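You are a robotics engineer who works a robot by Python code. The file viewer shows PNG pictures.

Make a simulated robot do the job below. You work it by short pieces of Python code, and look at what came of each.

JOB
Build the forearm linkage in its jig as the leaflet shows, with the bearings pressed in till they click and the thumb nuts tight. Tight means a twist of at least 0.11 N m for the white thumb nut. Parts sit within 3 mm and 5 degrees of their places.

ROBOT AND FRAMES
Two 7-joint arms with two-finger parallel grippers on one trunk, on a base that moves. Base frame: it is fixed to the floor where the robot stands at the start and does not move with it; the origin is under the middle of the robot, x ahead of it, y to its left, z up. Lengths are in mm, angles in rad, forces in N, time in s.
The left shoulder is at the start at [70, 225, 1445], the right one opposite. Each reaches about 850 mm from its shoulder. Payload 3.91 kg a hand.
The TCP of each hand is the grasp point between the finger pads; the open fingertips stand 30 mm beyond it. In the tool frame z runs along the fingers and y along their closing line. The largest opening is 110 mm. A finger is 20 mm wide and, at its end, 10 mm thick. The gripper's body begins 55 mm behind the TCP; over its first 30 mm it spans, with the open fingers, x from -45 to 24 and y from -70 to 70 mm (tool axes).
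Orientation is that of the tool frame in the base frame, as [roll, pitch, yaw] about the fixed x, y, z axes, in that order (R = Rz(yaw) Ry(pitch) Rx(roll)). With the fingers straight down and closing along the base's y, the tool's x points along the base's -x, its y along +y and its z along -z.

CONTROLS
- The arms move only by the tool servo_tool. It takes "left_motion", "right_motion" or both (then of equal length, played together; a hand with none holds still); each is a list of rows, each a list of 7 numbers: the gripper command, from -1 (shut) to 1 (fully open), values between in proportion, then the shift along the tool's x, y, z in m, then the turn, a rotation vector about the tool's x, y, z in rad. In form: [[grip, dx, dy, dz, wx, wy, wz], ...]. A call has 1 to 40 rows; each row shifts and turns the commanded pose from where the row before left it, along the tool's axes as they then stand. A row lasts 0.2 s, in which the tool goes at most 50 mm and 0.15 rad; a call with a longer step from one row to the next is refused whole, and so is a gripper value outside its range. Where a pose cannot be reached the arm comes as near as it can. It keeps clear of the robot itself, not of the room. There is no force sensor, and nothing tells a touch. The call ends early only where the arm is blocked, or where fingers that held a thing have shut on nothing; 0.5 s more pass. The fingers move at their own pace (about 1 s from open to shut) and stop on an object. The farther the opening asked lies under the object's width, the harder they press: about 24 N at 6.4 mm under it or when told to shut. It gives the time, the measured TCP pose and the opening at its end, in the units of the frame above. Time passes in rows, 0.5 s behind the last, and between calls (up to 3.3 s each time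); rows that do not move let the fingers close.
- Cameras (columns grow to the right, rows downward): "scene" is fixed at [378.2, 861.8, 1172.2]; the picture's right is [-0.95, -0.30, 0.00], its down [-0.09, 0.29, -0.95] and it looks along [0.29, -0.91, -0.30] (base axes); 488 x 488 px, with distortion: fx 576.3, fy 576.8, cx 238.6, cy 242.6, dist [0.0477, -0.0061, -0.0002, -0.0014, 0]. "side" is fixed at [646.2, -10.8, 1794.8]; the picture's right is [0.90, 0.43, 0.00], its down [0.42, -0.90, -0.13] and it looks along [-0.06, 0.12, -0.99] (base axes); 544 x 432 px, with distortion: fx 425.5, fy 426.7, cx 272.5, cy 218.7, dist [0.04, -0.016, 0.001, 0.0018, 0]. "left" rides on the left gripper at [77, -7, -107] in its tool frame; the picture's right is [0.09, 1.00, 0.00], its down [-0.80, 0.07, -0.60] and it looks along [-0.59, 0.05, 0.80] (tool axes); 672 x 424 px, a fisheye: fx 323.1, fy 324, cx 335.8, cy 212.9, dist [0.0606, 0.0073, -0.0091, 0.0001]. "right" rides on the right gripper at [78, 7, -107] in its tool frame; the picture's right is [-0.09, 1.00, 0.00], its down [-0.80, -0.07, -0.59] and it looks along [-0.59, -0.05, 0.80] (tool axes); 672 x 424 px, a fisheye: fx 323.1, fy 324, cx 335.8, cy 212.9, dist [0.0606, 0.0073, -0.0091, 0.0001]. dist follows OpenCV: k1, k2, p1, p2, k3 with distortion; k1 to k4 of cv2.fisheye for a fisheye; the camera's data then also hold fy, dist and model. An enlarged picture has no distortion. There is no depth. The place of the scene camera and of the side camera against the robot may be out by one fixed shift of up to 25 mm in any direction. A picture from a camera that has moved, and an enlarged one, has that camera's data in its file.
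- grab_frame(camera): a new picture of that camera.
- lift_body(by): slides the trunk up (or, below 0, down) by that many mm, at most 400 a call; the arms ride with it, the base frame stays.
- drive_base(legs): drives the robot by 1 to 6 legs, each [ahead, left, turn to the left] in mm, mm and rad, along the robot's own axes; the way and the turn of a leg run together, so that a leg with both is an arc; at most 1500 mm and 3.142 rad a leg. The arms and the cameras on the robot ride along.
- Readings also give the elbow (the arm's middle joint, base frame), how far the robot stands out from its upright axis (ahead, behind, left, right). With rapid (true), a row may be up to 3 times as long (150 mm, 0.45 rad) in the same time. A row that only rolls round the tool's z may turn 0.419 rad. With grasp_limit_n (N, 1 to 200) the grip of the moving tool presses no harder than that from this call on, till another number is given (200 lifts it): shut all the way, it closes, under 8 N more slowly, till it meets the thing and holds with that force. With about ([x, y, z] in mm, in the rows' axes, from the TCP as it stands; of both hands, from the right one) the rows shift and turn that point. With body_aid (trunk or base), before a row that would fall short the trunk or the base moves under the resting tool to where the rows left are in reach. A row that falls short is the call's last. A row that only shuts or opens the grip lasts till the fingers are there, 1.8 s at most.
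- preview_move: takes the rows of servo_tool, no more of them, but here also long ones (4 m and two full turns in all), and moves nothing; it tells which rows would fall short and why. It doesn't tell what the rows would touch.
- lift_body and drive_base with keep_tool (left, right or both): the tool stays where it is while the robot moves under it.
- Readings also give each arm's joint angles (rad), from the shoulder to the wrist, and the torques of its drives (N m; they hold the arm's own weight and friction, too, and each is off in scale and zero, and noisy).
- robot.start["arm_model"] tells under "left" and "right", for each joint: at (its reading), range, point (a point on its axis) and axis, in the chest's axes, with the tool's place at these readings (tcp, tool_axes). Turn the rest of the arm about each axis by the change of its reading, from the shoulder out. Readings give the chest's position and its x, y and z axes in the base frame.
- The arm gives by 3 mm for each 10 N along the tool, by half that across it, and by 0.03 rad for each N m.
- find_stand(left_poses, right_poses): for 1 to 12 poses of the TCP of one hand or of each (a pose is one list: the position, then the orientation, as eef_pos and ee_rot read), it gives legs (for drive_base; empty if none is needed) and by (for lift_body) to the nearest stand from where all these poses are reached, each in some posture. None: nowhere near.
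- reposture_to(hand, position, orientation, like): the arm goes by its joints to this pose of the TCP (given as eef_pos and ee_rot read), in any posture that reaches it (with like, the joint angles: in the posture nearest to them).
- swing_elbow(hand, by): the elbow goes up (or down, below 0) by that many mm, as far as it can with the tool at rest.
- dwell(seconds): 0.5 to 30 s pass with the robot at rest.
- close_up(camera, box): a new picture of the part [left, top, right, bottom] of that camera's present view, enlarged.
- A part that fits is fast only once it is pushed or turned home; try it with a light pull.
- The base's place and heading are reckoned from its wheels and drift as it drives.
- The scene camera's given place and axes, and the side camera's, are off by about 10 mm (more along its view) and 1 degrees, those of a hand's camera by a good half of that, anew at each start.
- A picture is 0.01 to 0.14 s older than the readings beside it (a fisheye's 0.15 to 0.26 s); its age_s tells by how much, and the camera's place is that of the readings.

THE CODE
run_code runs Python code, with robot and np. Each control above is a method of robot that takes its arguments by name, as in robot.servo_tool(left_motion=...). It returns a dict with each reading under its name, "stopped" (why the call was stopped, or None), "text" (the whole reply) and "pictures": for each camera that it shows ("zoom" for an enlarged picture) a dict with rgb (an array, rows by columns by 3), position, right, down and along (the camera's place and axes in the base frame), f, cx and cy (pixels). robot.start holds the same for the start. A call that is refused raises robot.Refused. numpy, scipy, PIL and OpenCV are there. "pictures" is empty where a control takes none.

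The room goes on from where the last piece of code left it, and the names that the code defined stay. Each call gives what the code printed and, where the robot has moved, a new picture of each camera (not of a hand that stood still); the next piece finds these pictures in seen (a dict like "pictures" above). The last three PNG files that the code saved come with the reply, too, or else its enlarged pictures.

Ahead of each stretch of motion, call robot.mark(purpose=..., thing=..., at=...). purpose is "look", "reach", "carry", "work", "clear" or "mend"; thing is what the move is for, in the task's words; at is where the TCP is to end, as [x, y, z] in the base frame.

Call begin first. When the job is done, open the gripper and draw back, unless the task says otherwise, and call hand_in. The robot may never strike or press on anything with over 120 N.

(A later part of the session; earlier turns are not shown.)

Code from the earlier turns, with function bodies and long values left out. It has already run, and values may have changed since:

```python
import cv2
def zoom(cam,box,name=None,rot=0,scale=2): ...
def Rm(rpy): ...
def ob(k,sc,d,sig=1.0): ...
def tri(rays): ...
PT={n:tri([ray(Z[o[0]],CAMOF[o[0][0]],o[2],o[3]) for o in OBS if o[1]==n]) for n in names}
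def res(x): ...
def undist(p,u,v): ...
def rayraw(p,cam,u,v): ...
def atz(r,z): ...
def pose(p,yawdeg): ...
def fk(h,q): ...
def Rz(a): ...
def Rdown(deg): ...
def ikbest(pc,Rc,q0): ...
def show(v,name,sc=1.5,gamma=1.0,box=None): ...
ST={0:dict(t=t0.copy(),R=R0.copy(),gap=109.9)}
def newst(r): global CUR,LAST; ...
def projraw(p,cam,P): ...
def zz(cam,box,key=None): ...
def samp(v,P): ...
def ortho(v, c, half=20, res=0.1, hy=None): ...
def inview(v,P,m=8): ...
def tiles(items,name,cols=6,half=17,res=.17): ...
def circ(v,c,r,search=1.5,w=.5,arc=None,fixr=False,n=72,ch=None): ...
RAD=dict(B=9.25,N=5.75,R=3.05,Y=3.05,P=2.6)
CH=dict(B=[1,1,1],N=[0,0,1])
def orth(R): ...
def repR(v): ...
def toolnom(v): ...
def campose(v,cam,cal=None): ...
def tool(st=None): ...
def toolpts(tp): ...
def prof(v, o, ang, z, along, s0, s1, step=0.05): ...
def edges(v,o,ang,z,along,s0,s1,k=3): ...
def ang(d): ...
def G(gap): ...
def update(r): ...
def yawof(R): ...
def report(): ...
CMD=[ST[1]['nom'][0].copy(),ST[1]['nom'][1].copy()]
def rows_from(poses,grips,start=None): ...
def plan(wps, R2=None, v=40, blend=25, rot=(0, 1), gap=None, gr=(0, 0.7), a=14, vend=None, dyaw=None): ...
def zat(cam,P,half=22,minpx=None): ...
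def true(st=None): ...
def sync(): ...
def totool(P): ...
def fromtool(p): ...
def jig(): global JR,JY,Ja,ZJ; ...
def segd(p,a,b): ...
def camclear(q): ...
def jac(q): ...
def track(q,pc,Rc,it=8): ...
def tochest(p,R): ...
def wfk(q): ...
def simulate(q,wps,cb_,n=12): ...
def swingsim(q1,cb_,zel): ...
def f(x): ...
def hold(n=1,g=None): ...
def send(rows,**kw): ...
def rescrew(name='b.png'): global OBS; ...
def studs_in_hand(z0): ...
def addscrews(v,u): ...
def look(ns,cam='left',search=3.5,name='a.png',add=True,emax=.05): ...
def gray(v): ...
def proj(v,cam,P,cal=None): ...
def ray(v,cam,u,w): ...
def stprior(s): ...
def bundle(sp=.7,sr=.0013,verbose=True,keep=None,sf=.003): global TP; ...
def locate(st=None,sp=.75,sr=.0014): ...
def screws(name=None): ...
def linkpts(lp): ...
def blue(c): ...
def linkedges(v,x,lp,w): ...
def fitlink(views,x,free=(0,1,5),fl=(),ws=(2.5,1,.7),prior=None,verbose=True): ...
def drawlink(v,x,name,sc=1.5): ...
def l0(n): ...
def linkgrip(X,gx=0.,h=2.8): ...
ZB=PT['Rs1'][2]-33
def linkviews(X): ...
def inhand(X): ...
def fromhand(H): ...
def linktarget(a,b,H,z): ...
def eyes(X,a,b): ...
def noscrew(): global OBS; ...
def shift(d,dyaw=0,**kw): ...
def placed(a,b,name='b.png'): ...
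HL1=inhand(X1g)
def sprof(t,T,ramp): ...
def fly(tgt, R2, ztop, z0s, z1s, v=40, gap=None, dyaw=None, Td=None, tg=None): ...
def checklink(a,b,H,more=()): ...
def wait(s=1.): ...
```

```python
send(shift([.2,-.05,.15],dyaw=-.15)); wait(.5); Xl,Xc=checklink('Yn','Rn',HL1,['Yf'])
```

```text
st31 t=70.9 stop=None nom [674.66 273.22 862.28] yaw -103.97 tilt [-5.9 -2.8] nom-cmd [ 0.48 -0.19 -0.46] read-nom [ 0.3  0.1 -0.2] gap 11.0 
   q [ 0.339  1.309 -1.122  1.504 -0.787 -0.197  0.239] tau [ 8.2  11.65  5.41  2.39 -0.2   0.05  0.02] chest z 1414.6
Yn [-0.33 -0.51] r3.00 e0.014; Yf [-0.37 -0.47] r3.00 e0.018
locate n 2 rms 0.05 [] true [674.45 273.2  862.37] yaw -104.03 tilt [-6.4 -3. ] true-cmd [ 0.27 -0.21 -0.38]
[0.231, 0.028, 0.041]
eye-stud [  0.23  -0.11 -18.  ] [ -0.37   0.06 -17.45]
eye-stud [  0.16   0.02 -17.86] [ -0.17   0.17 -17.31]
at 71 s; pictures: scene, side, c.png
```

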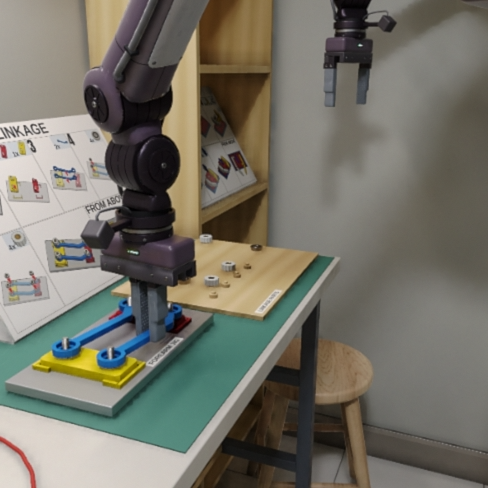

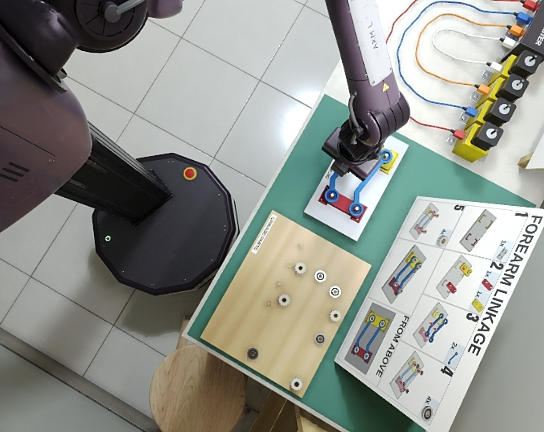

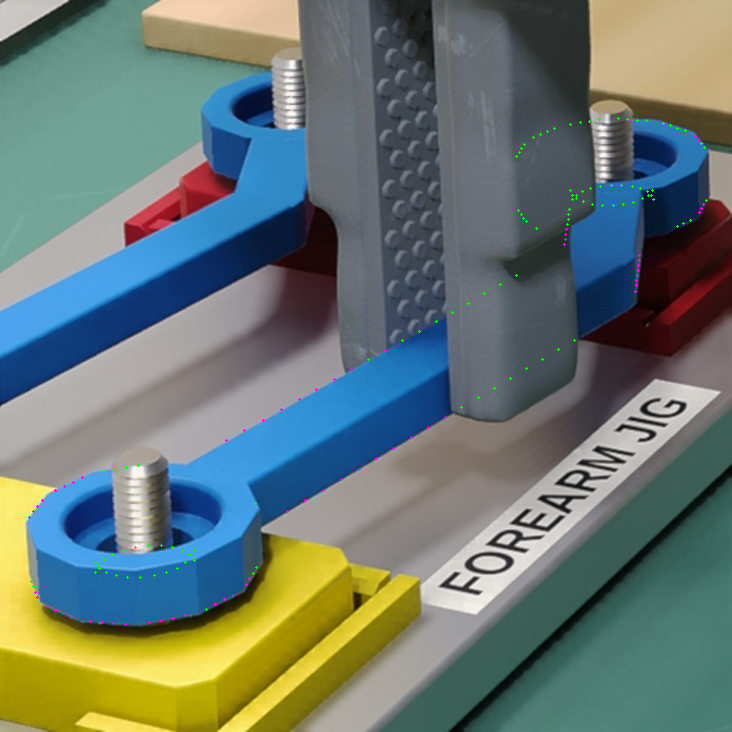

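```python
sync(); YW=-60
robot.mark(purpose='clear',thing='blue link',at=(CMD[0]+[0,0,30]).tolist())
send(hold(1,G(26)),quiet=True)
gp=np.r_[PT['B1'][:2],ZB+30+3.0]
robot.mark(purpose='reach',thing='bearing',at=gp.tolist())
rows=fly(gp+[0,0,2.5],Rdown(YW),892,884,860,gap=36); print(len(rows))
send(rows); wait(.5)
look(['B1','B2','N1','N3','P1']); locate()
XN=placed('Yn','Rn'); vc=zat('scene',PT['B1'],40); show(vc,'c.png',1.5)
```

```text
true [674.45 273.2  862.37] yaw -104.03 tilt [-6.4 -3. ] true-cmd [ 0.27 -0.21 -0.38]
17
st34 t=76.4 stop=None nom [731.48  29.49 847.32] yaw -59.82 tilt [0.6 1.8] nom-cmd [-1.08  1.78  1.43] read-nom [ 1.9 -1.7 -2.2] gap 36.0 
   q [ 0.651  0.656 -1.065  1.127 -1.098 -0.541  1.121] tau [13.82  4.21  5.64  5.6  -0.08 -0.02  0.09] chest z 1413.9
B1 [-0.81  0.4 ] r9.35 e0.011; B2 [-0.26  0.18] r9.40 e0.021; N1 [-1.36  0.42] r5.79 e0.011; N3 [-2.07 -2.72] r5.77 e0.122 BAD; P1 [-1.52  1.04] r2.63 e0.007
locate n 4 rms 0.38 [] true [732.83  27.72 845.79] yaw -59.78 tilt [-0.4  1.3] true-cmd [ 0.27  0.   -0.1 ]
link [685.65 272.42 831.47] [ 0.    0.   85.22] [] n [57, 0, 95] med 0.070
eye-stud [  0.19   0.85 -17.85] [ -0.17   1.   -17.84]
at 77 s; pictures: scene, left, side, a.png, b.png, c.png
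```

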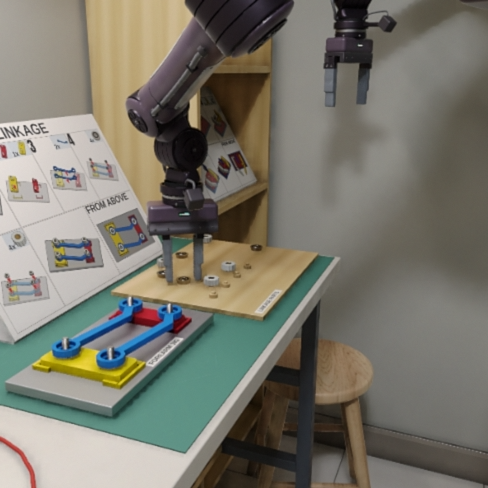

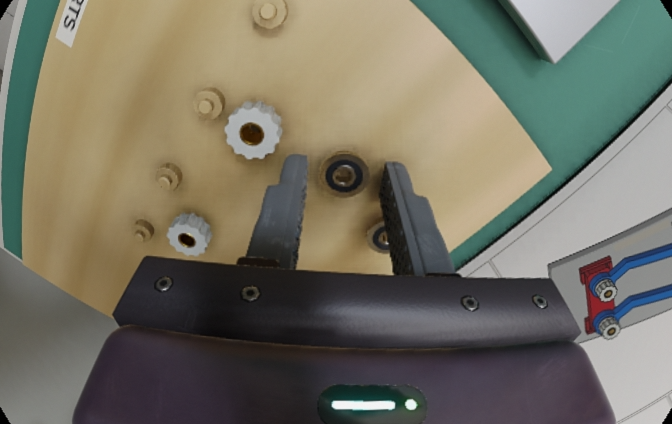

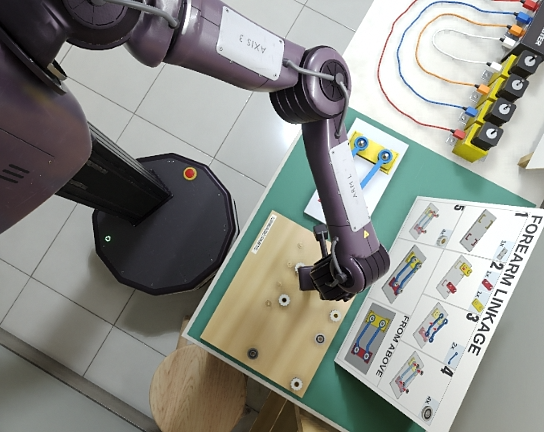

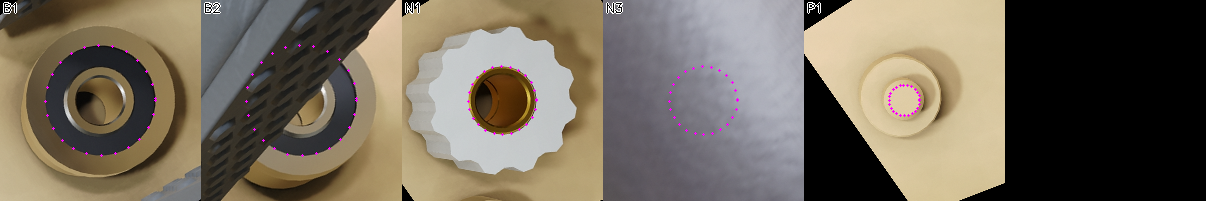

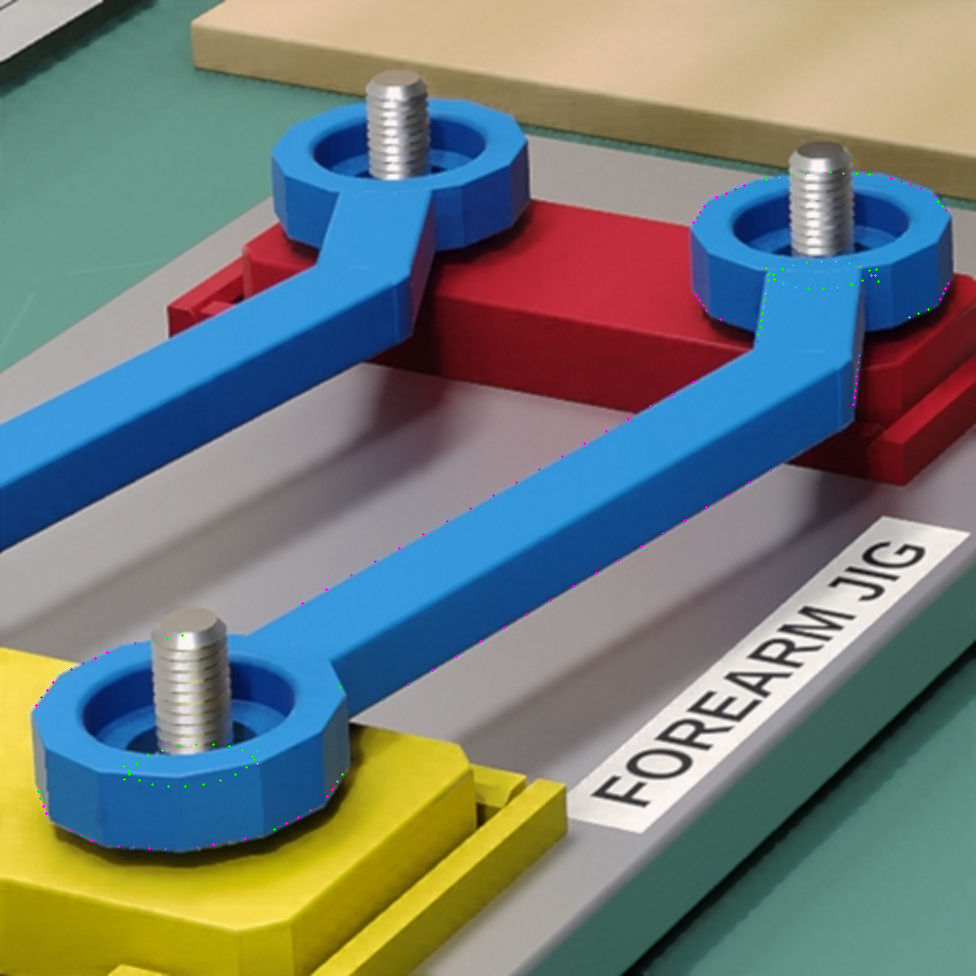

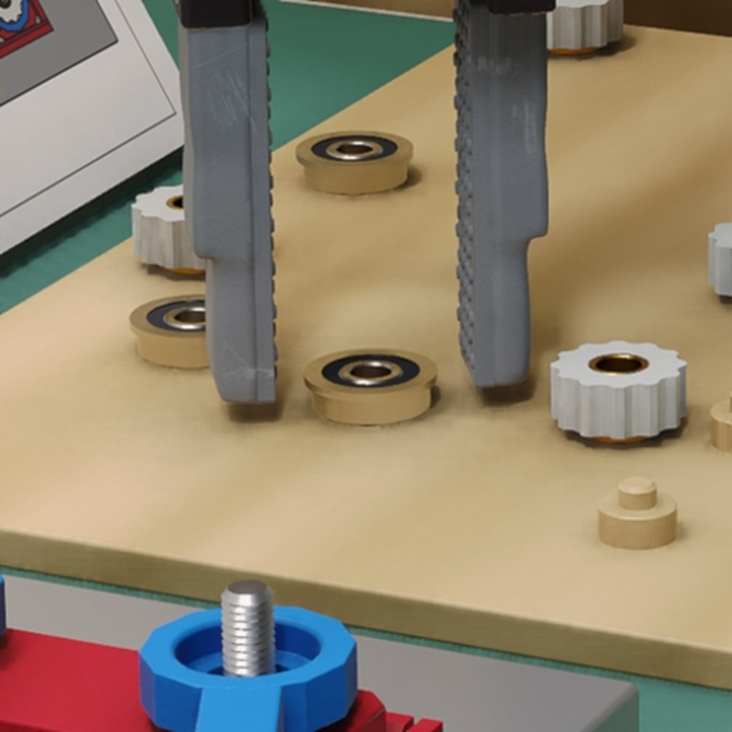

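```python
v=zat('side',(PT['Yn']+PT['Yf'])/2,50); items=[]
look(['Yn','Yf'],cam='side',search=1,name=None,add=False)
for a,b in (('Yn','Rn'),('Yf','Rf')):
    X=np.r_[(PT[a]+PT[b])[:2]/2,831.4,0,0,np.radians(ang(PT[a]-PT[b]))]; X,_=fitlink([v],X,free=(0,1)); eyes(X,a,b)
    items.append((v,np.r_[PT[a][:2],840.1],[11.5,16.3],a))
tiles(items,'a.png',cols=2,half=20,res=.07)
```

```text
Yn [0.01 0.18] r3.08 e0.049; Yf [0.  0.2] r3.10 e0.036
link [685.85 272.42 831.4 ] [ 0.    0.   85.38] [] n [57] med 0.071
eye-stud [  0.2    0.87 -17.92] [  0.21   0.99 -17.91]
link [747.45 266.94 831.4 ] [ 0.    0.   85.38] [] n [74] med 0.130
eye-stud [ -0.01   0.12 -17.9 ] [ -0.01   0.14 -17.91]
at 77 s; pictures: a.png
```

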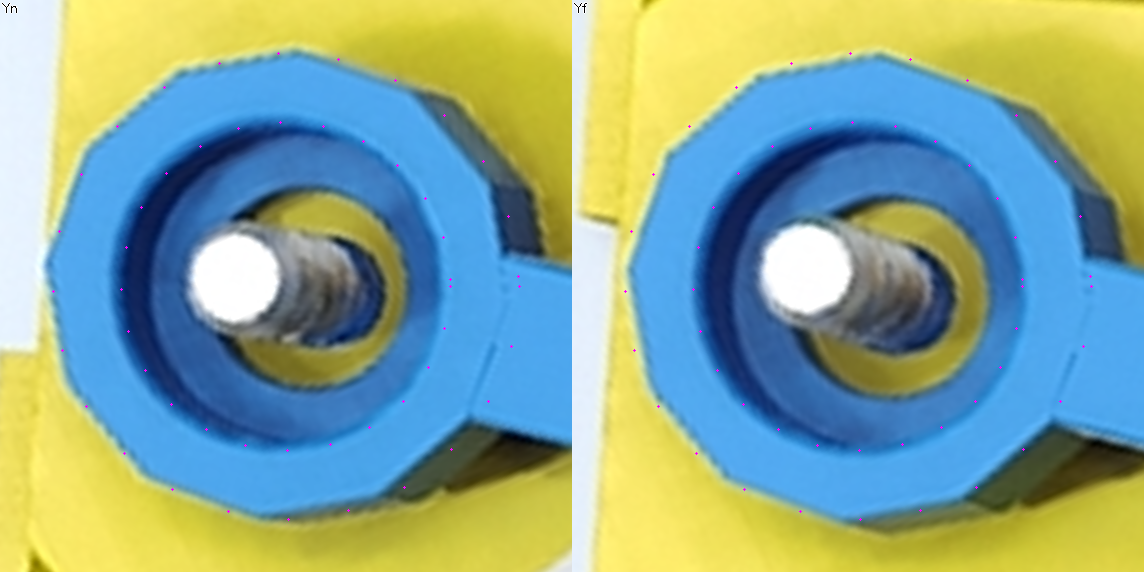

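```python
def flow(s1,s2,box):
    a=ST[s1]['pic']['rgb'].astype(np.float32)[box[1]:box[3],box[0]:box[2]]; b=ST[s2]['pic']['rgb'].astype(np.float32)[box[1]:box[3],box[0]:box[2]]
    W=np.eye(2,3,dtype=np.float32); _,W=cv2.findTransformECC(a[...,0],b[...,0],W,cv2.MOTION_TRANSLATION); return W[:,2].round(2)
for p in [(25,26),(27,28),(28,29),(29,30),(30,31),(31,32),(32,33)]: print(p,'far link px',flow(*p,[460,5,550,95]),'near link px',flow(*p,[325,45,400,85]))
print((34,35),flow(34,35,[210,90,300,170]))
for s in range(25,36): print(s,ST[s]['t'],ST[s]['nom'][0].round(1),ST[s]['q'])
```

```text
(25, 26) far link px [ 0.98 -2.7 ] near link px [-0.05 -0.98]
(27, 28) far link px [-0.84 -0.18] near link px [-0.03 -0.02]
(28, 29) far link px [-0.01 -0.03] near link px [-0.01 -0.01]
(29, 30) far link px [-0.    0.13] near link px [0.01 0.05]
(30, 31) far link px [0.01 0.06] near link px [-0.01  0.02]
(31, 32) far link px [-1.39 -1.38] near link px [0.1  0.09]
(32, 33) far link px [-0.07  1.91] near link px [-0.03  0.66]
(34, 35) [-0.09  0.84]
25 [676.2 273.4 865.5] [675.7 272.7 866.5] [ 0.34   1.318 -1.121  1.518 -0.791 -0.201  0.246]
26 [676.2 273.4 865.6] [675.8 272.6 866.5] [ 0.34   1.318 -1.121  1.518 -0.791 -0.199  0.246]
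27 [673.6 273.8 861.5] [673.7 273.4 862. ] [ 0.337  1.311 -1.121  1.51  -0.785 -0.199  0.25 ]
28 [673.8 273.8 861.3] [673.8 273.4 861.8] [ 0.337  1.309 -1.122  1.508 -0.785 -0.199  0.25 ]
29 [673.8 273.8 861.3] [673.8 273.4 861.8] [ 0.337  1.309 -1.122  1.508 -0.785 -0.199  0.25 ]
30 [673.8 273.8 861.3] [673.8 273.4 861.8] [ 0.337  1.309 -1.122  1.508 -0.785 -0.199  0.25 ]
31 [675.  273.3 862.1] [674.7 273.2 862.3] [ 0.339  1.309 -1.122  1.504 -0.787 -0.197  0.239]
32 [674.9 273.2 862. ] [674.6 273.1 862.2] [ 0.339  1.309 -1.122  1.504 -0.787 -0.197  0.239]
33 [675.2 273.8 861.9] [675.  273.7 862.1] [ 0.339  1.307 -1.122  1.501 -0.789 -0.194  0.237]
34 [733.4  27.8 845.1] [731.5  29.5 847.3] [ 0.651  0.656 -1.065  1.127 -1.098 -0.541  1.121]
35 [733.4  27.8 845.1] [731.5  29.5 847.3] [ 0.651  0.656 -1.065  1.127 -1.098 -0.541  1.121]
at 77 s; pictures: none, as the robot has not moved
```

```python
sync()
robot.mark(purpose='reach',thing='bearing',at=gp.tolist())
send(plan([gp],Rdown(YW),v=3,a=6)+hold(1)+hold(1,-1)); wait(.5)
look(['N1','P1','N2','P2'],name=None); locate(); rescrew()
def held(kind,P,name='a.png',show_=True,search=2.):
    out=[];items=[]
    for cam in ('left','scene'):
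        v=zat(cam,P,22); c,rr,e=circ(v,P,RAD[kind],search if cam=='left' else search*1.5,ch=CH[kind],w=.4); out.append(ray(v,cam,*proj(v,cam,c))); items.append((v,c,rr,e))
        if show_: show(v,'b.png' if cam=='left' else 'c.png',1 if cam=='left' else 1.6)
    Q=tri(out); miss=[np.linalg.norm(np.cross(Q-t,d)) for t,d in out]
    print('held',Q.round(2),'in tool',totool(Q).round(2),'miss %.2f'%sum(miss),[(round(i[2],2),round(i[3],3)) for i in items]); return Q
Q=held('B',PT['B1']); HB=totool(Q); print(PT['B1'])
```

```text
true [732.83  27.72 845.79] yaw -59.78 tilt [-0.4  1.3] true-cmd [ 0.27  0.   -0.1 ]
st36 t=78.2 stop=None nom [732.02  28.   843.56] yaw -60.20 tilt [-3.6  4.5] nom-cmd [-0.54  0.29  0.17] read-nom [ 2.2 -0.5 -0.3] gap 23.8 
   q [ 0.653  0.649 -1.068  1.115 -1.094 -0.538  1.107] tau [14.45  4.38  5.36  5.38 -0.09 -0.05  0.02] chest z 1413.9
N1 [-0.96 -0.3 ] r5.73 e0.012; P1 [-1.07 -0.16] r2.61 e0.008; N2 [-0.9  -0.33] r5.72 e0.021; P2 [-0.98 -0.35] r2.60 e0.008
locate n 4 rms 0.60 [] true [732.95  27.47 843.33] yaw -60.27 tilt [-2.7  3.3] true-cmd [ 0.39 -0.24 -0.06]
[[-0.8, -0.2, 61.4], [-1.0, 0.2, 49.8], [-0.8, -0.2, 67.3], [-1.0, -0.2, 71.3]]
locate n 8 rms 0.63 [] true [733.    27.48 843.3 ] yaw -60.28 tilt [-4.3  3.6] true-cmd [ 0.44 -0.23 -0.08]
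held [732.76  27.83 817.32] in tool [ 0.29  0.02 25.99] miss 0.04 [(np.float64(9.24), np.float64(0.011)), (np.float64(9.17), np.float64(0.017))]
[732.561  27.714 817.167]
at 79 s; pictures: scene, left, side, b.png, c.png
```

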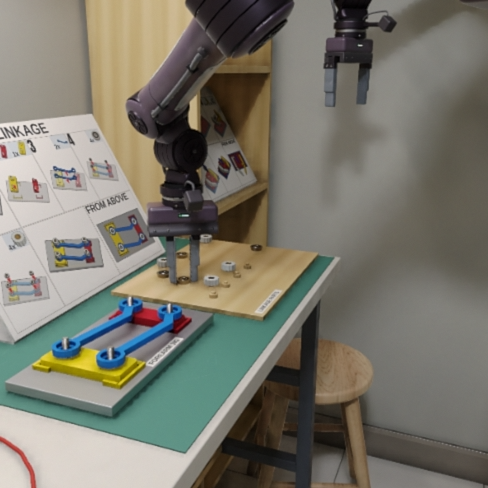

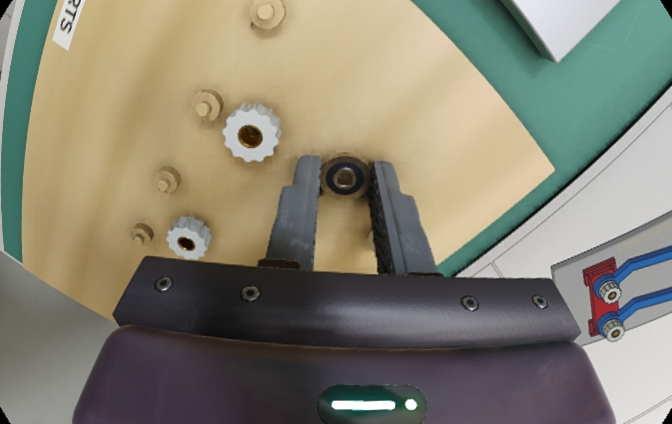

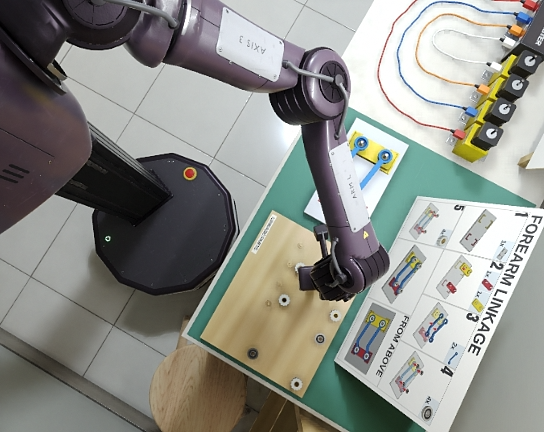

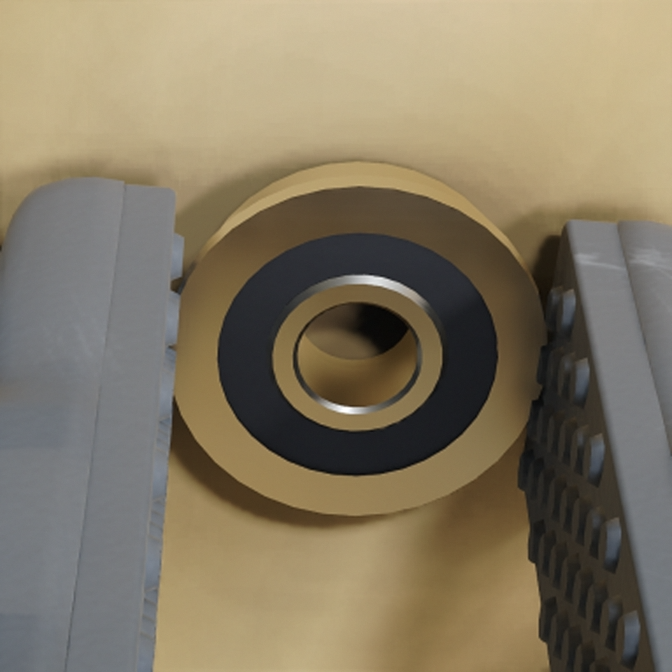

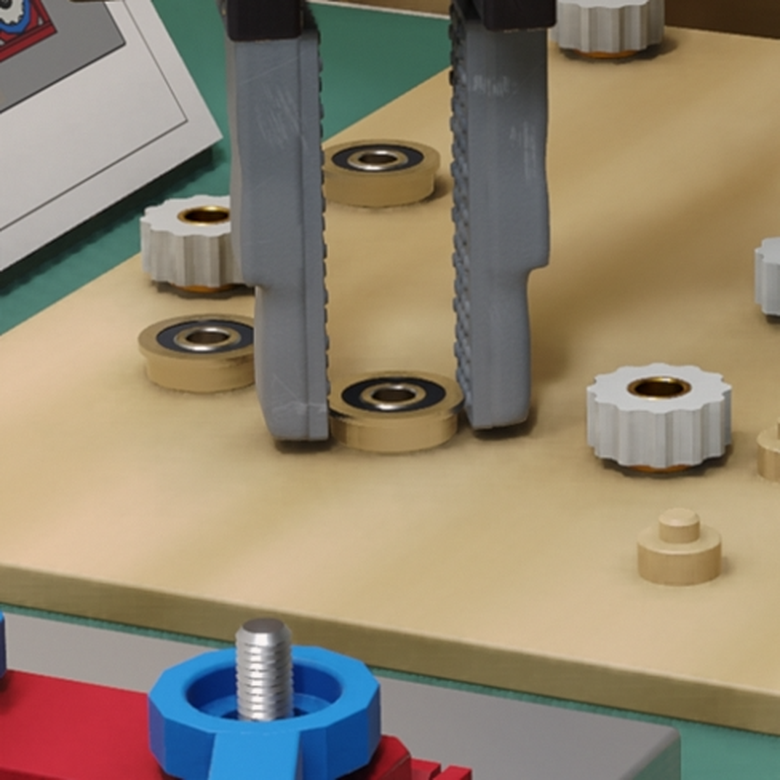

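```python
sync(); Rt=Rdown(YW); tg_=PT['Rf']+[0,0,10]-Rt@HB
robot.mark(purpose='carry',thing='bearing',at=(tg_-[0,0,15]).tolist())
rows=fly(tg_,Rt,890,856,886,v=32); print(len(rows))
send(rows); wait(.5)
look(['Rn'],name=None); locate(); rescrew(); Q=held('B',fromtool(HB)); print('off',Q-PT['Rf'],fromtool(HB)-PT['Rf'])
```

```text
true [733.    27.48 843.3 ] yaw -60.28 tilt [-4.3  3.6] true-cmd [ 0.44 -0.23 -0.08]
13
st38 t=81.6 stop=None nom [740.94 198.32 885.77] yaw -59.79 tilt [ 5.4 -1.9] nom-cmd [-1.02  1.56  0.47] read-nom [ 0.8  0.6 -1. ] gap 23.8 
   q [ 0.478  1.087 -0.953  1.356 -1.059 -0.33   0.997] tau [10.19 10.    6.71  4.28 -0.08 -0.09  0.1 ] chest z 1413.6
Rn [0.01 0.2 ] r3.00 e0.025
locate n 1 rms 0.01 [] true [741.36 198.66 884.58] yaw -59.71 tilt [ 5.9 -3.2] true-cmd [-0.59  1.9  -0.72]
[[-0.8, 0.0, 70.6], [-0.4, 2.4, 64.7], [-0.6, 0.2, 77.8], [-1.0, 0.4, 80.3]]
locate n 5 rms 1.19 [('T2', array([-0.2, -3.5]))] true [741.4  198.68 884.49] yaw -59.71 tilt [ 5.  -3.9] true-cmd [-0.55  1.92 -0.81]
held [741.52 198.63 858.14] in tool [ 0.05  0.01 26.35] miss 0.05 [(np.float64(9.26), np.float64(0.016)), (np.float64(9.22), np.float64(0.056))]
off [-0.302  1.611  8.824] [-0.42   1.819  9.189]
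at 82 s; pictures: scene, left, side, b.png, c.png
```

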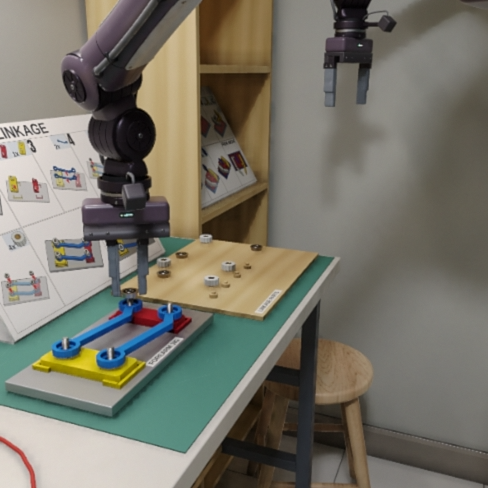

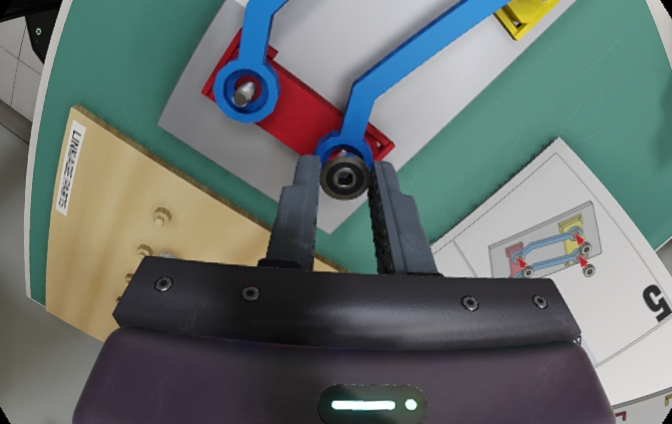

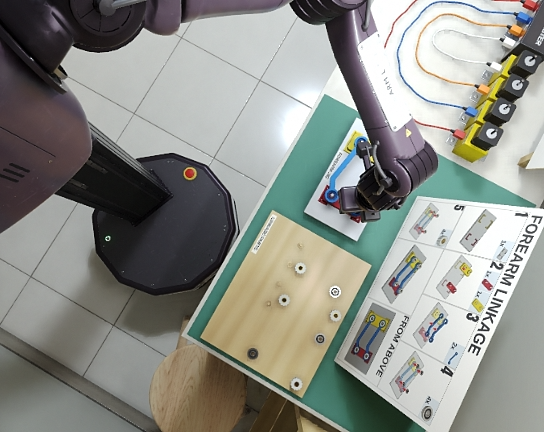

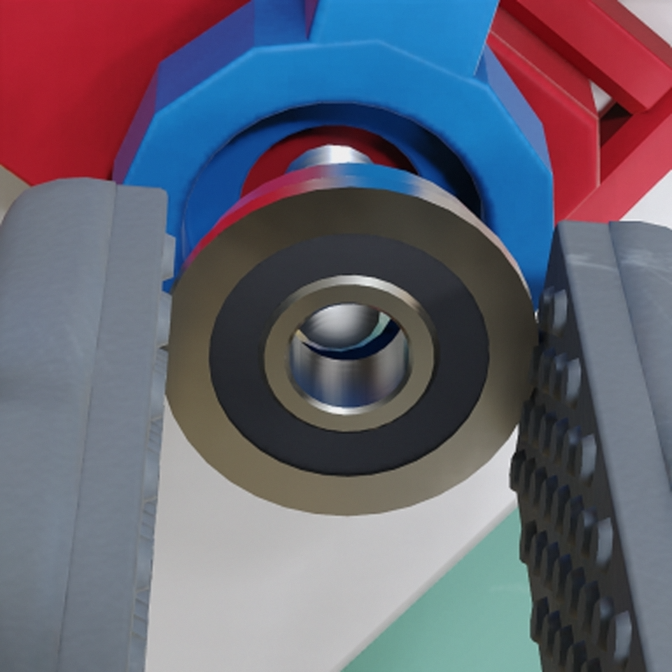

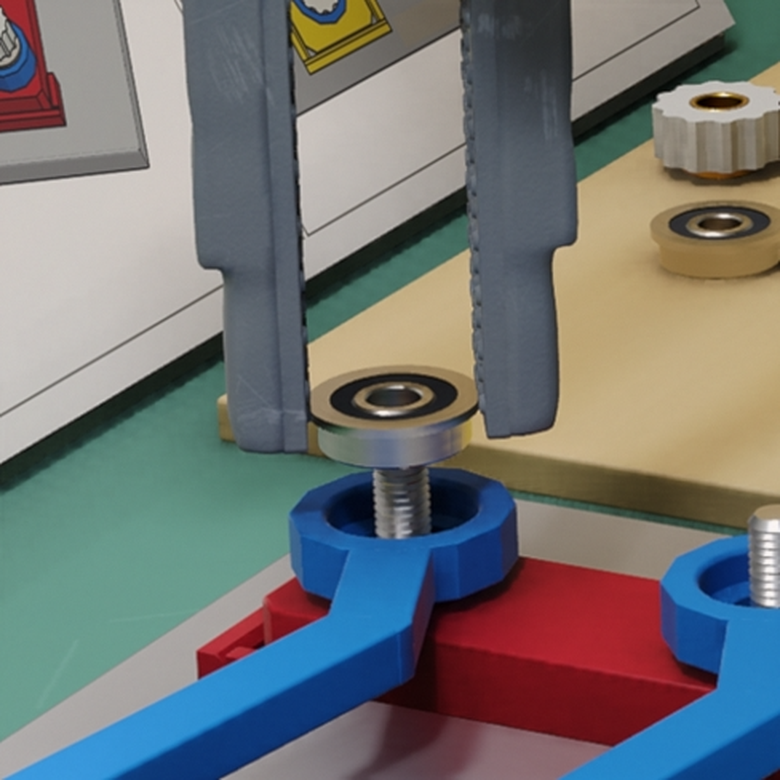

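```python
look(['P1','Yf'],name=None,search=1.5); locate(); Q=held('B',fromtool(HB),show_=False); print(Q-PT['Rf'],fromtool(HB)-PT['Rf'])
sync(); HB2=(HB+totool(Q))/2
def at(stud,dz,H,R=None): return PT[stud]+[0,0,dz]-(Rt if R is None else R)@H
send(plan([at('Rf',8.5,HB2)],Rt,v=2,a=4)+[[None,0,0,.0015,0,0,0]]*2); wait(.5)
look(['Rn','P1'],name=None,search=2); locate(); rescrew(); Q=held('B',fromtool(HB)); print('off',Q-PT['Rf'],fromtool(HB)-PT['Rf'])
```

```text
P1 [0.18 0.95] r2.89 e0.101 BAD; Yf [-0.13  0.36] r3.03 e0.019
locate n 6 rms 1.07 [] true [741.39 198.53 884.38] yaw -59.81 tilt [ 4.9 -5. ] true-cmd [-0.56  1.77 -0.91]
held [741.54 198.48 858.07] in tool [ 0.06  0.06 26.31] miss 0.06 [(np.float64(9.26), np.float64(0.016)), (np.float64(9.23), np.float64(0.056))]
[-0.279  1.46   8.759] [-0.434  1.634  9.085]
true [741.39 198.53 884.38] yaw -59.81 tilt [ 4.9 -5. ] true-cmd [-0.56  1.77 -0.91]
st40 t=82.8 stop=None nom [741.92 198.3  880.08] yaw -59.68 tilt [ 4.2 -3. ] nom-cmd [ 0.05  1.45 -0.88] read-nom [0.8 0.2 0.9] gap 23.8 
   q [ 0.48   1.079 -0.955  1.342 -1.054 -0.332  0.99 ] tau [10.44 10.01  6.88  4.18  0.   -0.05  0.03] chest z 1413.6
Rn [-0.23  1.25] r3.00 e0.027; P1 [-0.06  1.77] r2.58 e0.023
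locate n 2 rms 0.17 [] true [741.95 196.79 880.9 ] yaw -59.76 tilt [ 4.6 -3.1] true-cmd [ 0.07 -0.05 -0.06]
[[-0.6, -2.4, 70.4], [-1.0, -0.6, 62.7], [-0.8, -2.4, 76.4], [-1.2, -2.4, 78.5]]
locate n 6 rms 0.81 [] true [742.03 196.97 881.34] yaw -59.76 tilt [ 3.9 -1.3] true-cmd [0.15 0.12 0.38]
held [742.   197.11 855.26] in tool [ 0.22 -0.03 26.09] miss 0.08 [(np.float64(9.25), np.float64(0.015)), (np.float64(9.24), np.float64(0.066))]
off [0.177 0.094 5.947] [0.178 0.176 6.047]
at 83 s; pictures: scene, side, b.png, c.png
```

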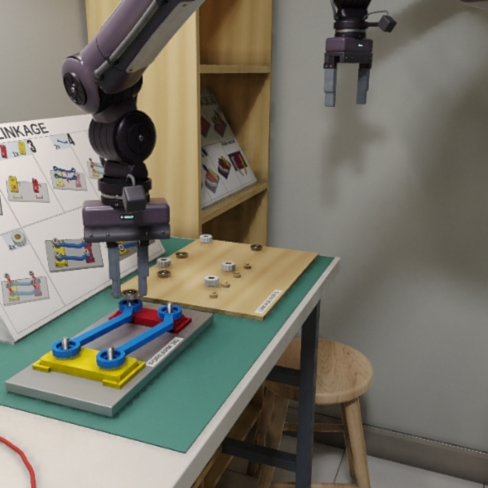

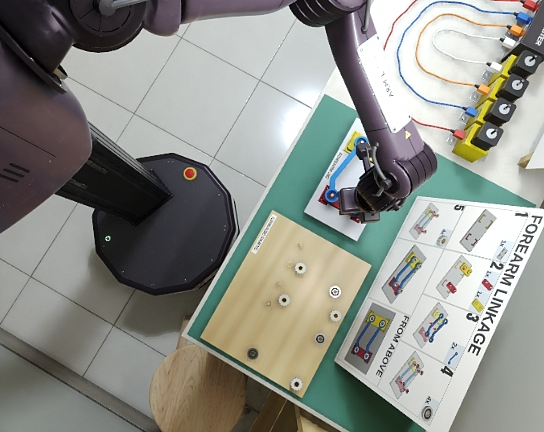

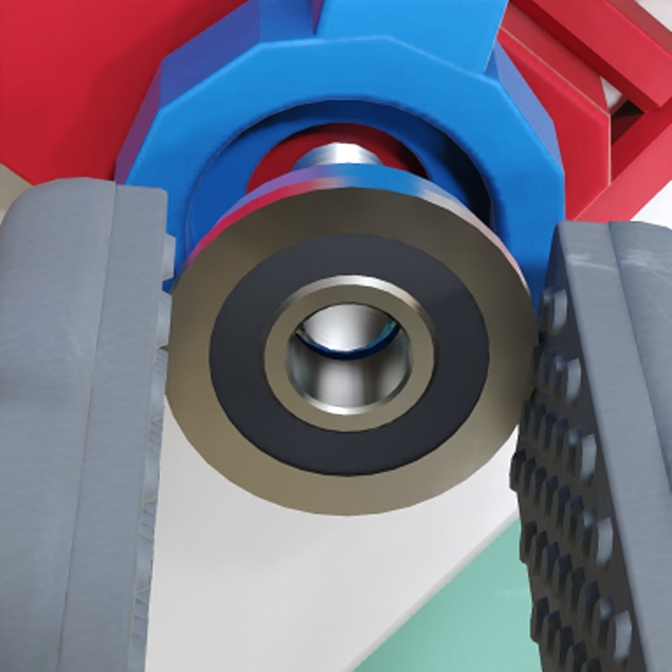

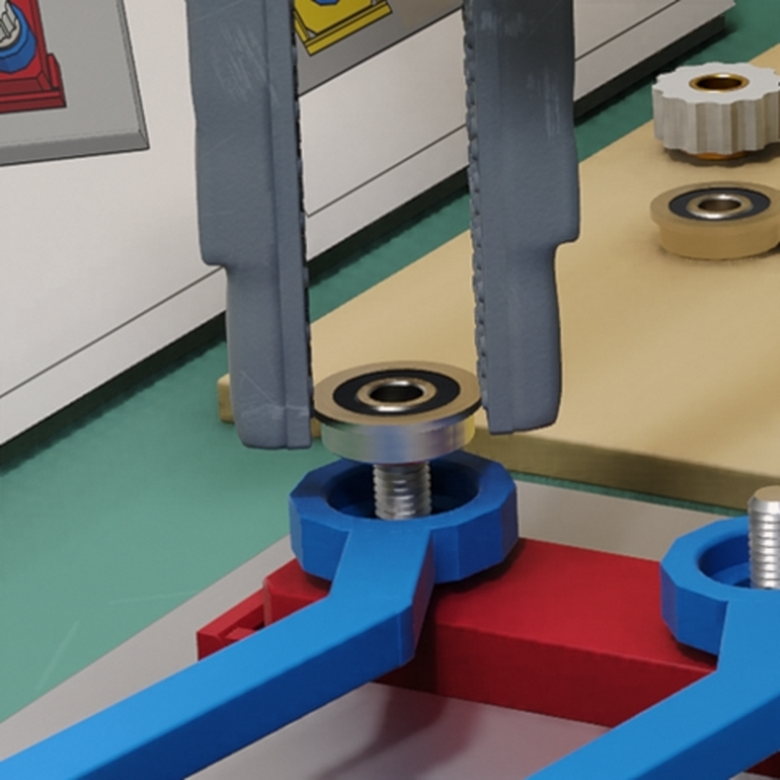

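```python
def down(d,step=2.5,g=None):
    n=max(1,int(np.ceil(abs(d)/step))); return [[g,0,0,d/n/1000,0,0,0] for _ in range(n)]
send(down(11.0)); wait(.5)
look(['Rn','P1'],name=None,search=3); locate(); rescrew(); Q=held('B',fromtool(HB)); print('off',Q-PT['Rf'],fromtool(HB)-PT['Rf'])
```

```text
st42 t=84.5 stop=None nom [741.01 196.22 870.58] yaw -59.71 tilt [ 4.4 -4.5] nom-cmd [-0.86 -0.63  0.62] read-nom [ 1.4  0.5 -0.5] gap 23.8 
   q [ 0.475  1.054 -0.963  1.307 -1.033 -0.333  0.967] tau [10.72  9.08  5.88  3.56 -0.08 -0.07  0.01] chest z 1413.7
Rn [-0.63 -1.26] r3.15 e0.052 BAD; P1 [-0.3  -0.35] r2.90 e0.089 BAD
locate n 0 rms 0.00 [] true [741.7  195.85 870.45] yaw -59.79 tilt [ 5.1 -2.7] true-cmd [-0.17 -1.    0.49]
[[-1.4, -0.2, 65.5], [-0.8, 2.4, 57.8], [-1.2, 0.0, 76.8], [-1.6, 0.2, 78.4]]
locate n 4 rms 1.29 [('T2', array([-0.7, -3.3]))] true [741.91 196.09 870.41] yaw -59.80 tilt [ 5.3 -2.6] true-cmd [ 0.03 -0.76  0.45]
held [741.93 196.07 844.11] in tool [ 0.1  -0.08 26.3 ] miss 0.23 [(np.float64(9.26), np.float64(0.017)), (np.float64(9.21), np.float64(0.049))]
off [ 0.108 -0.95  -5.199] [ 0.095 -0.737 -4.89 ]
at 85 s; pictures: scene, left, side, b.png, c.png
```

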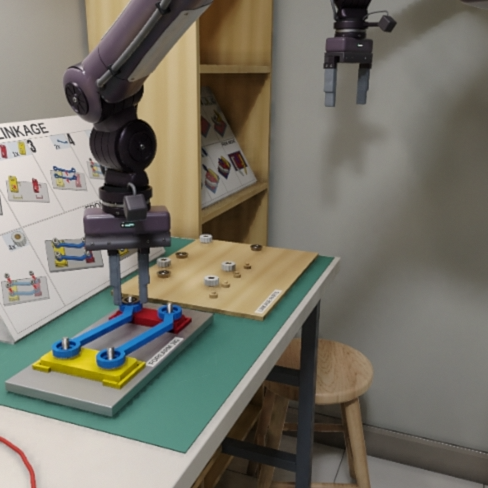

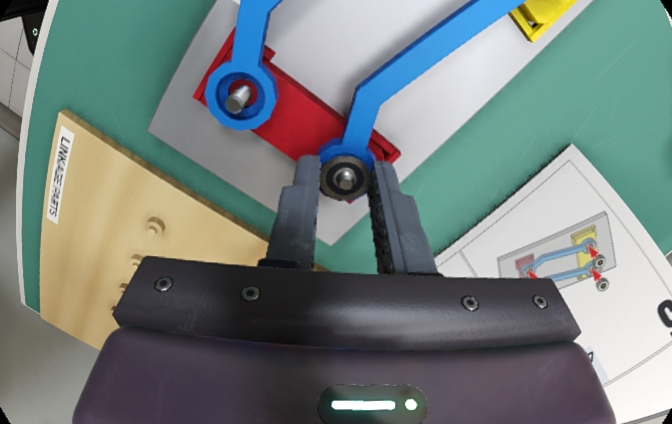

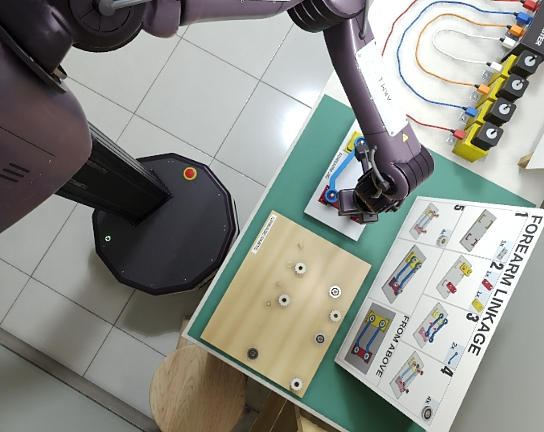

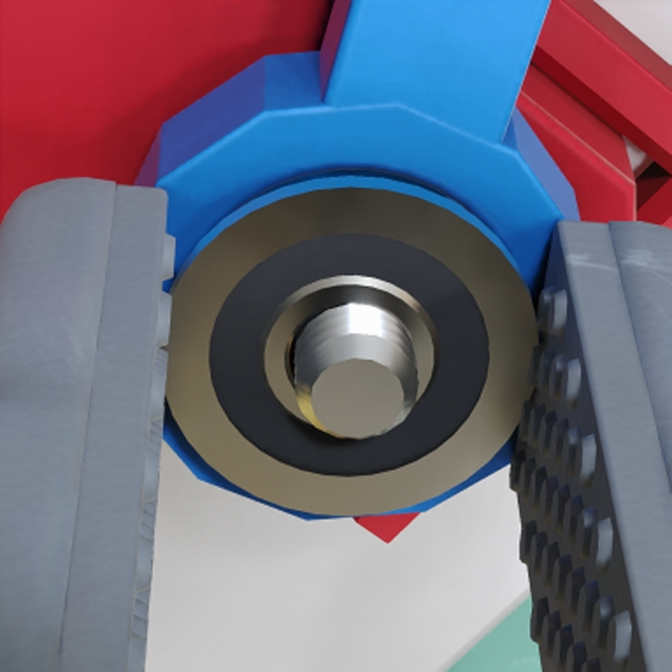

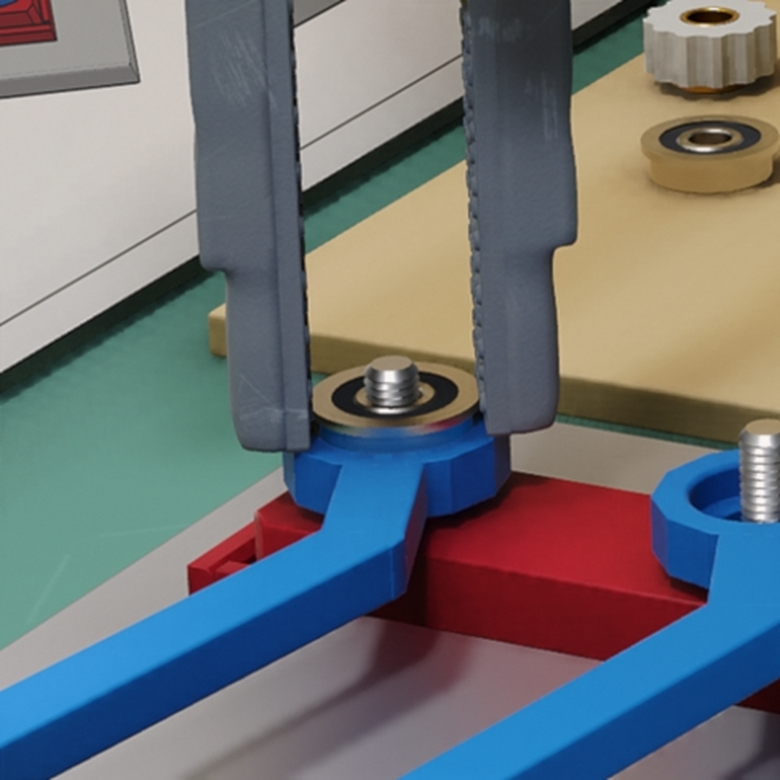

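```python
robot.mark(purpose='work',thing='bearing',at=(PT['Rf']+[0,0,22]).tolist())
send(hold(1,G(30))+down(-7,4)+hold(1,G(14))); wait(.5)
def ringz(stud,z,kind='B',name='c.png',sc=1.6):
    # height of a part that sits on a stud, from the scene camera alone
    v=zat('scene',np.r_[PT[stud][:2],z],20); cp=campose(v,'scene')[0]; az=ang(cp-PT[stud])
    s,rs,es=circ(v,PT[stud],3.0,1.2,w=.35)
    c,rr,e=circ(v,np.r_[PT[stud][:2],z],RAD[kind],5,ch=CH[kind],w=.5,fixr=True,arc=[(az-45,az+45)] if ST[CUR]['gap']<20 else [(az-140,az+140)])
    t,d=ray(v,'scene',*proj(v,'scene',c)); Q=tri([(t,d),(s if es<.08 else PT[stud],np.array([0,0,1.]))])
    print(stud,'stud shift',(s-PT[stud])[:2].round(2),'e%.3f'%es,'top z %.2f'%Q[2],'e%.3f'%e)
    if name: show(v,name,sc)
    return Q[2]
rescrew(); ringz('Rf',843); v=zat('left',PT['Rf']-[0,0,6]); show(v,'b.png',1)
```

```text
st44 t=87.9 stop=None nom [739.72 195.88 877.87] yaw -60.15 tilt [ 0.6 -0.6] nom-cmd [-2.15 -0.97  0.91] read-nom [ 1.5  0.7 -1.1] gap 14.2 
   q [ 0.48   1.066 -0.956  1.328 -1.054 -0.332  0.977] tau [11.11  9.23  6.22  3.73 -0.16 -0.05  0.08] chest z 1413.6
[[-7.6, -1.4, 66.7], [-7.2, 1.2, 60.6], [-7.4, -1.0, 77.4], [-7.6, -0.8, 78.8]]
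locate n 4 rms 1.21 [('T2', array([-0.2, -3. ]))] true [741.43 195.65 878.13] yaw -60.20 tilt [ 1.2 -1.4] true-cmd [-0.44 -1.19  1.17]
Rf stud shift [-0.02 -0.43] e0.026 top z 842.85 e0.053
at 88 s; pictures: scene, left, side, c.png, b.png
```

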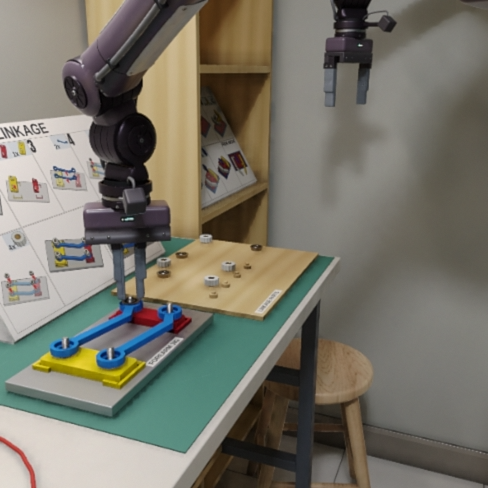

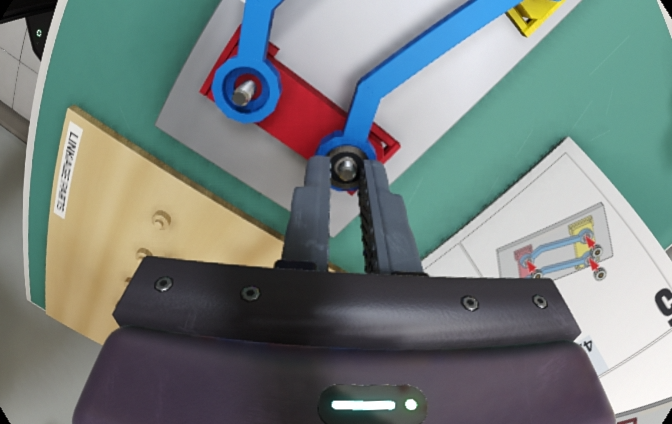

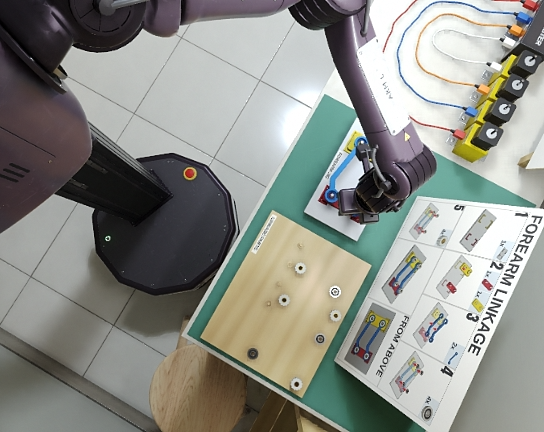

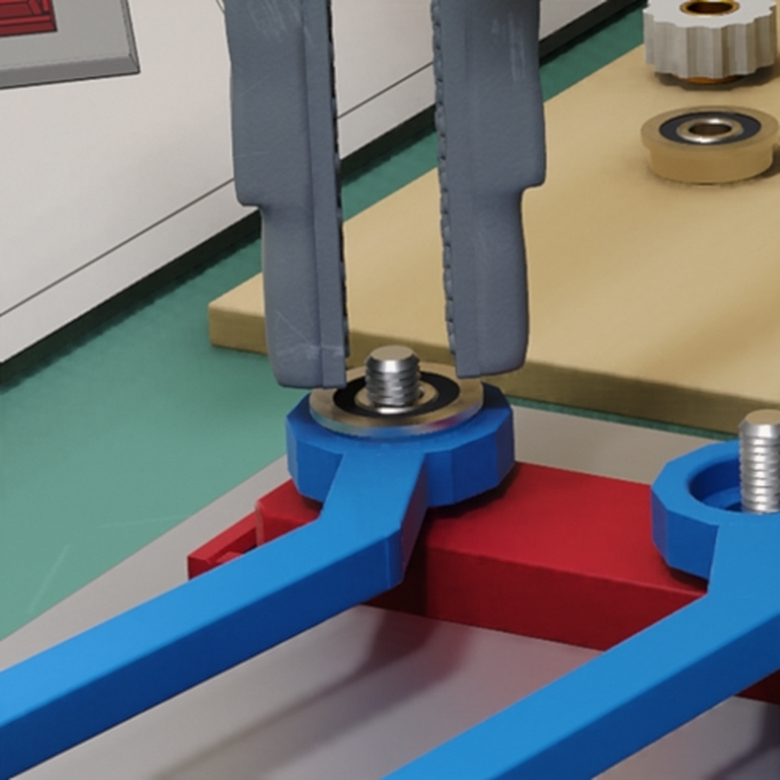

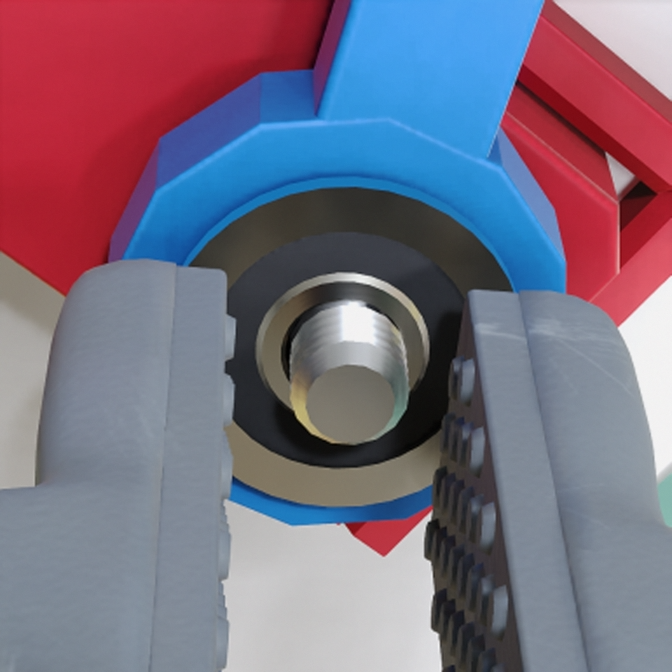

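```python
PRE=zat('scene',np.r_[PT['Rf'][:2],843],20)
sync()
send(plan([np.r_[PT['Rf'][:2]+[0,-.4],874.5]],Rt,v=2.5,a=4)+down(12.5,2.5)); wait(.5)
rescrew(); ringz('Rf',842); print(ST[CUR]['tau'])
v=zat('scene',np.r_[PT['Rf'][:2],843],20); show(np.hstack([PRE['rgb'][190:330,160:330],v['rgb'][190:330,160:330]]),'b.png',4)
```

```text
true [741.43 195.65 878.13] yaw -60.20 tilt [ 1.2 -1.4] true-cmd [-0.44 -1.19  1.17]
st46 t=90.0 stop=None nom [741.55 195.09 872.7 ] yaw -59.69 tilt [-0.2  6.3] nom-cmd [-0.27 -1.53 10.7 ] read-nom [ 0.8  1.1 -1.1] gap 14.2 
   q [ 0.487  1.038 -0.962  1.283 -1.049 -0.339  0.962] tau [ 5.39  4.72  1.53  1.88  0.64 -0.02  0.01] chest z 1414.3
[[-5.0, 4.8, 62.7], [-5.4, 7.0, 57.8], [-5.4, 5.0, 77.6], [-5.6, 5.0, 76.6]]
locate n 4 rms 1.12 [] true [742.52 195.42 871.73] yaw -59.75 tilt [-0.9  6.8] true-cmd [ 0.7  -1.2   9.73]
Rf stud shift [-0.   -0.12] e0.044 top z 841.71 e0.060
[5.51 4.87 1.97 1.76 0.73 0.05 0.07]
at 91 s; pictures: scene, left, side, c.png, b.png
```

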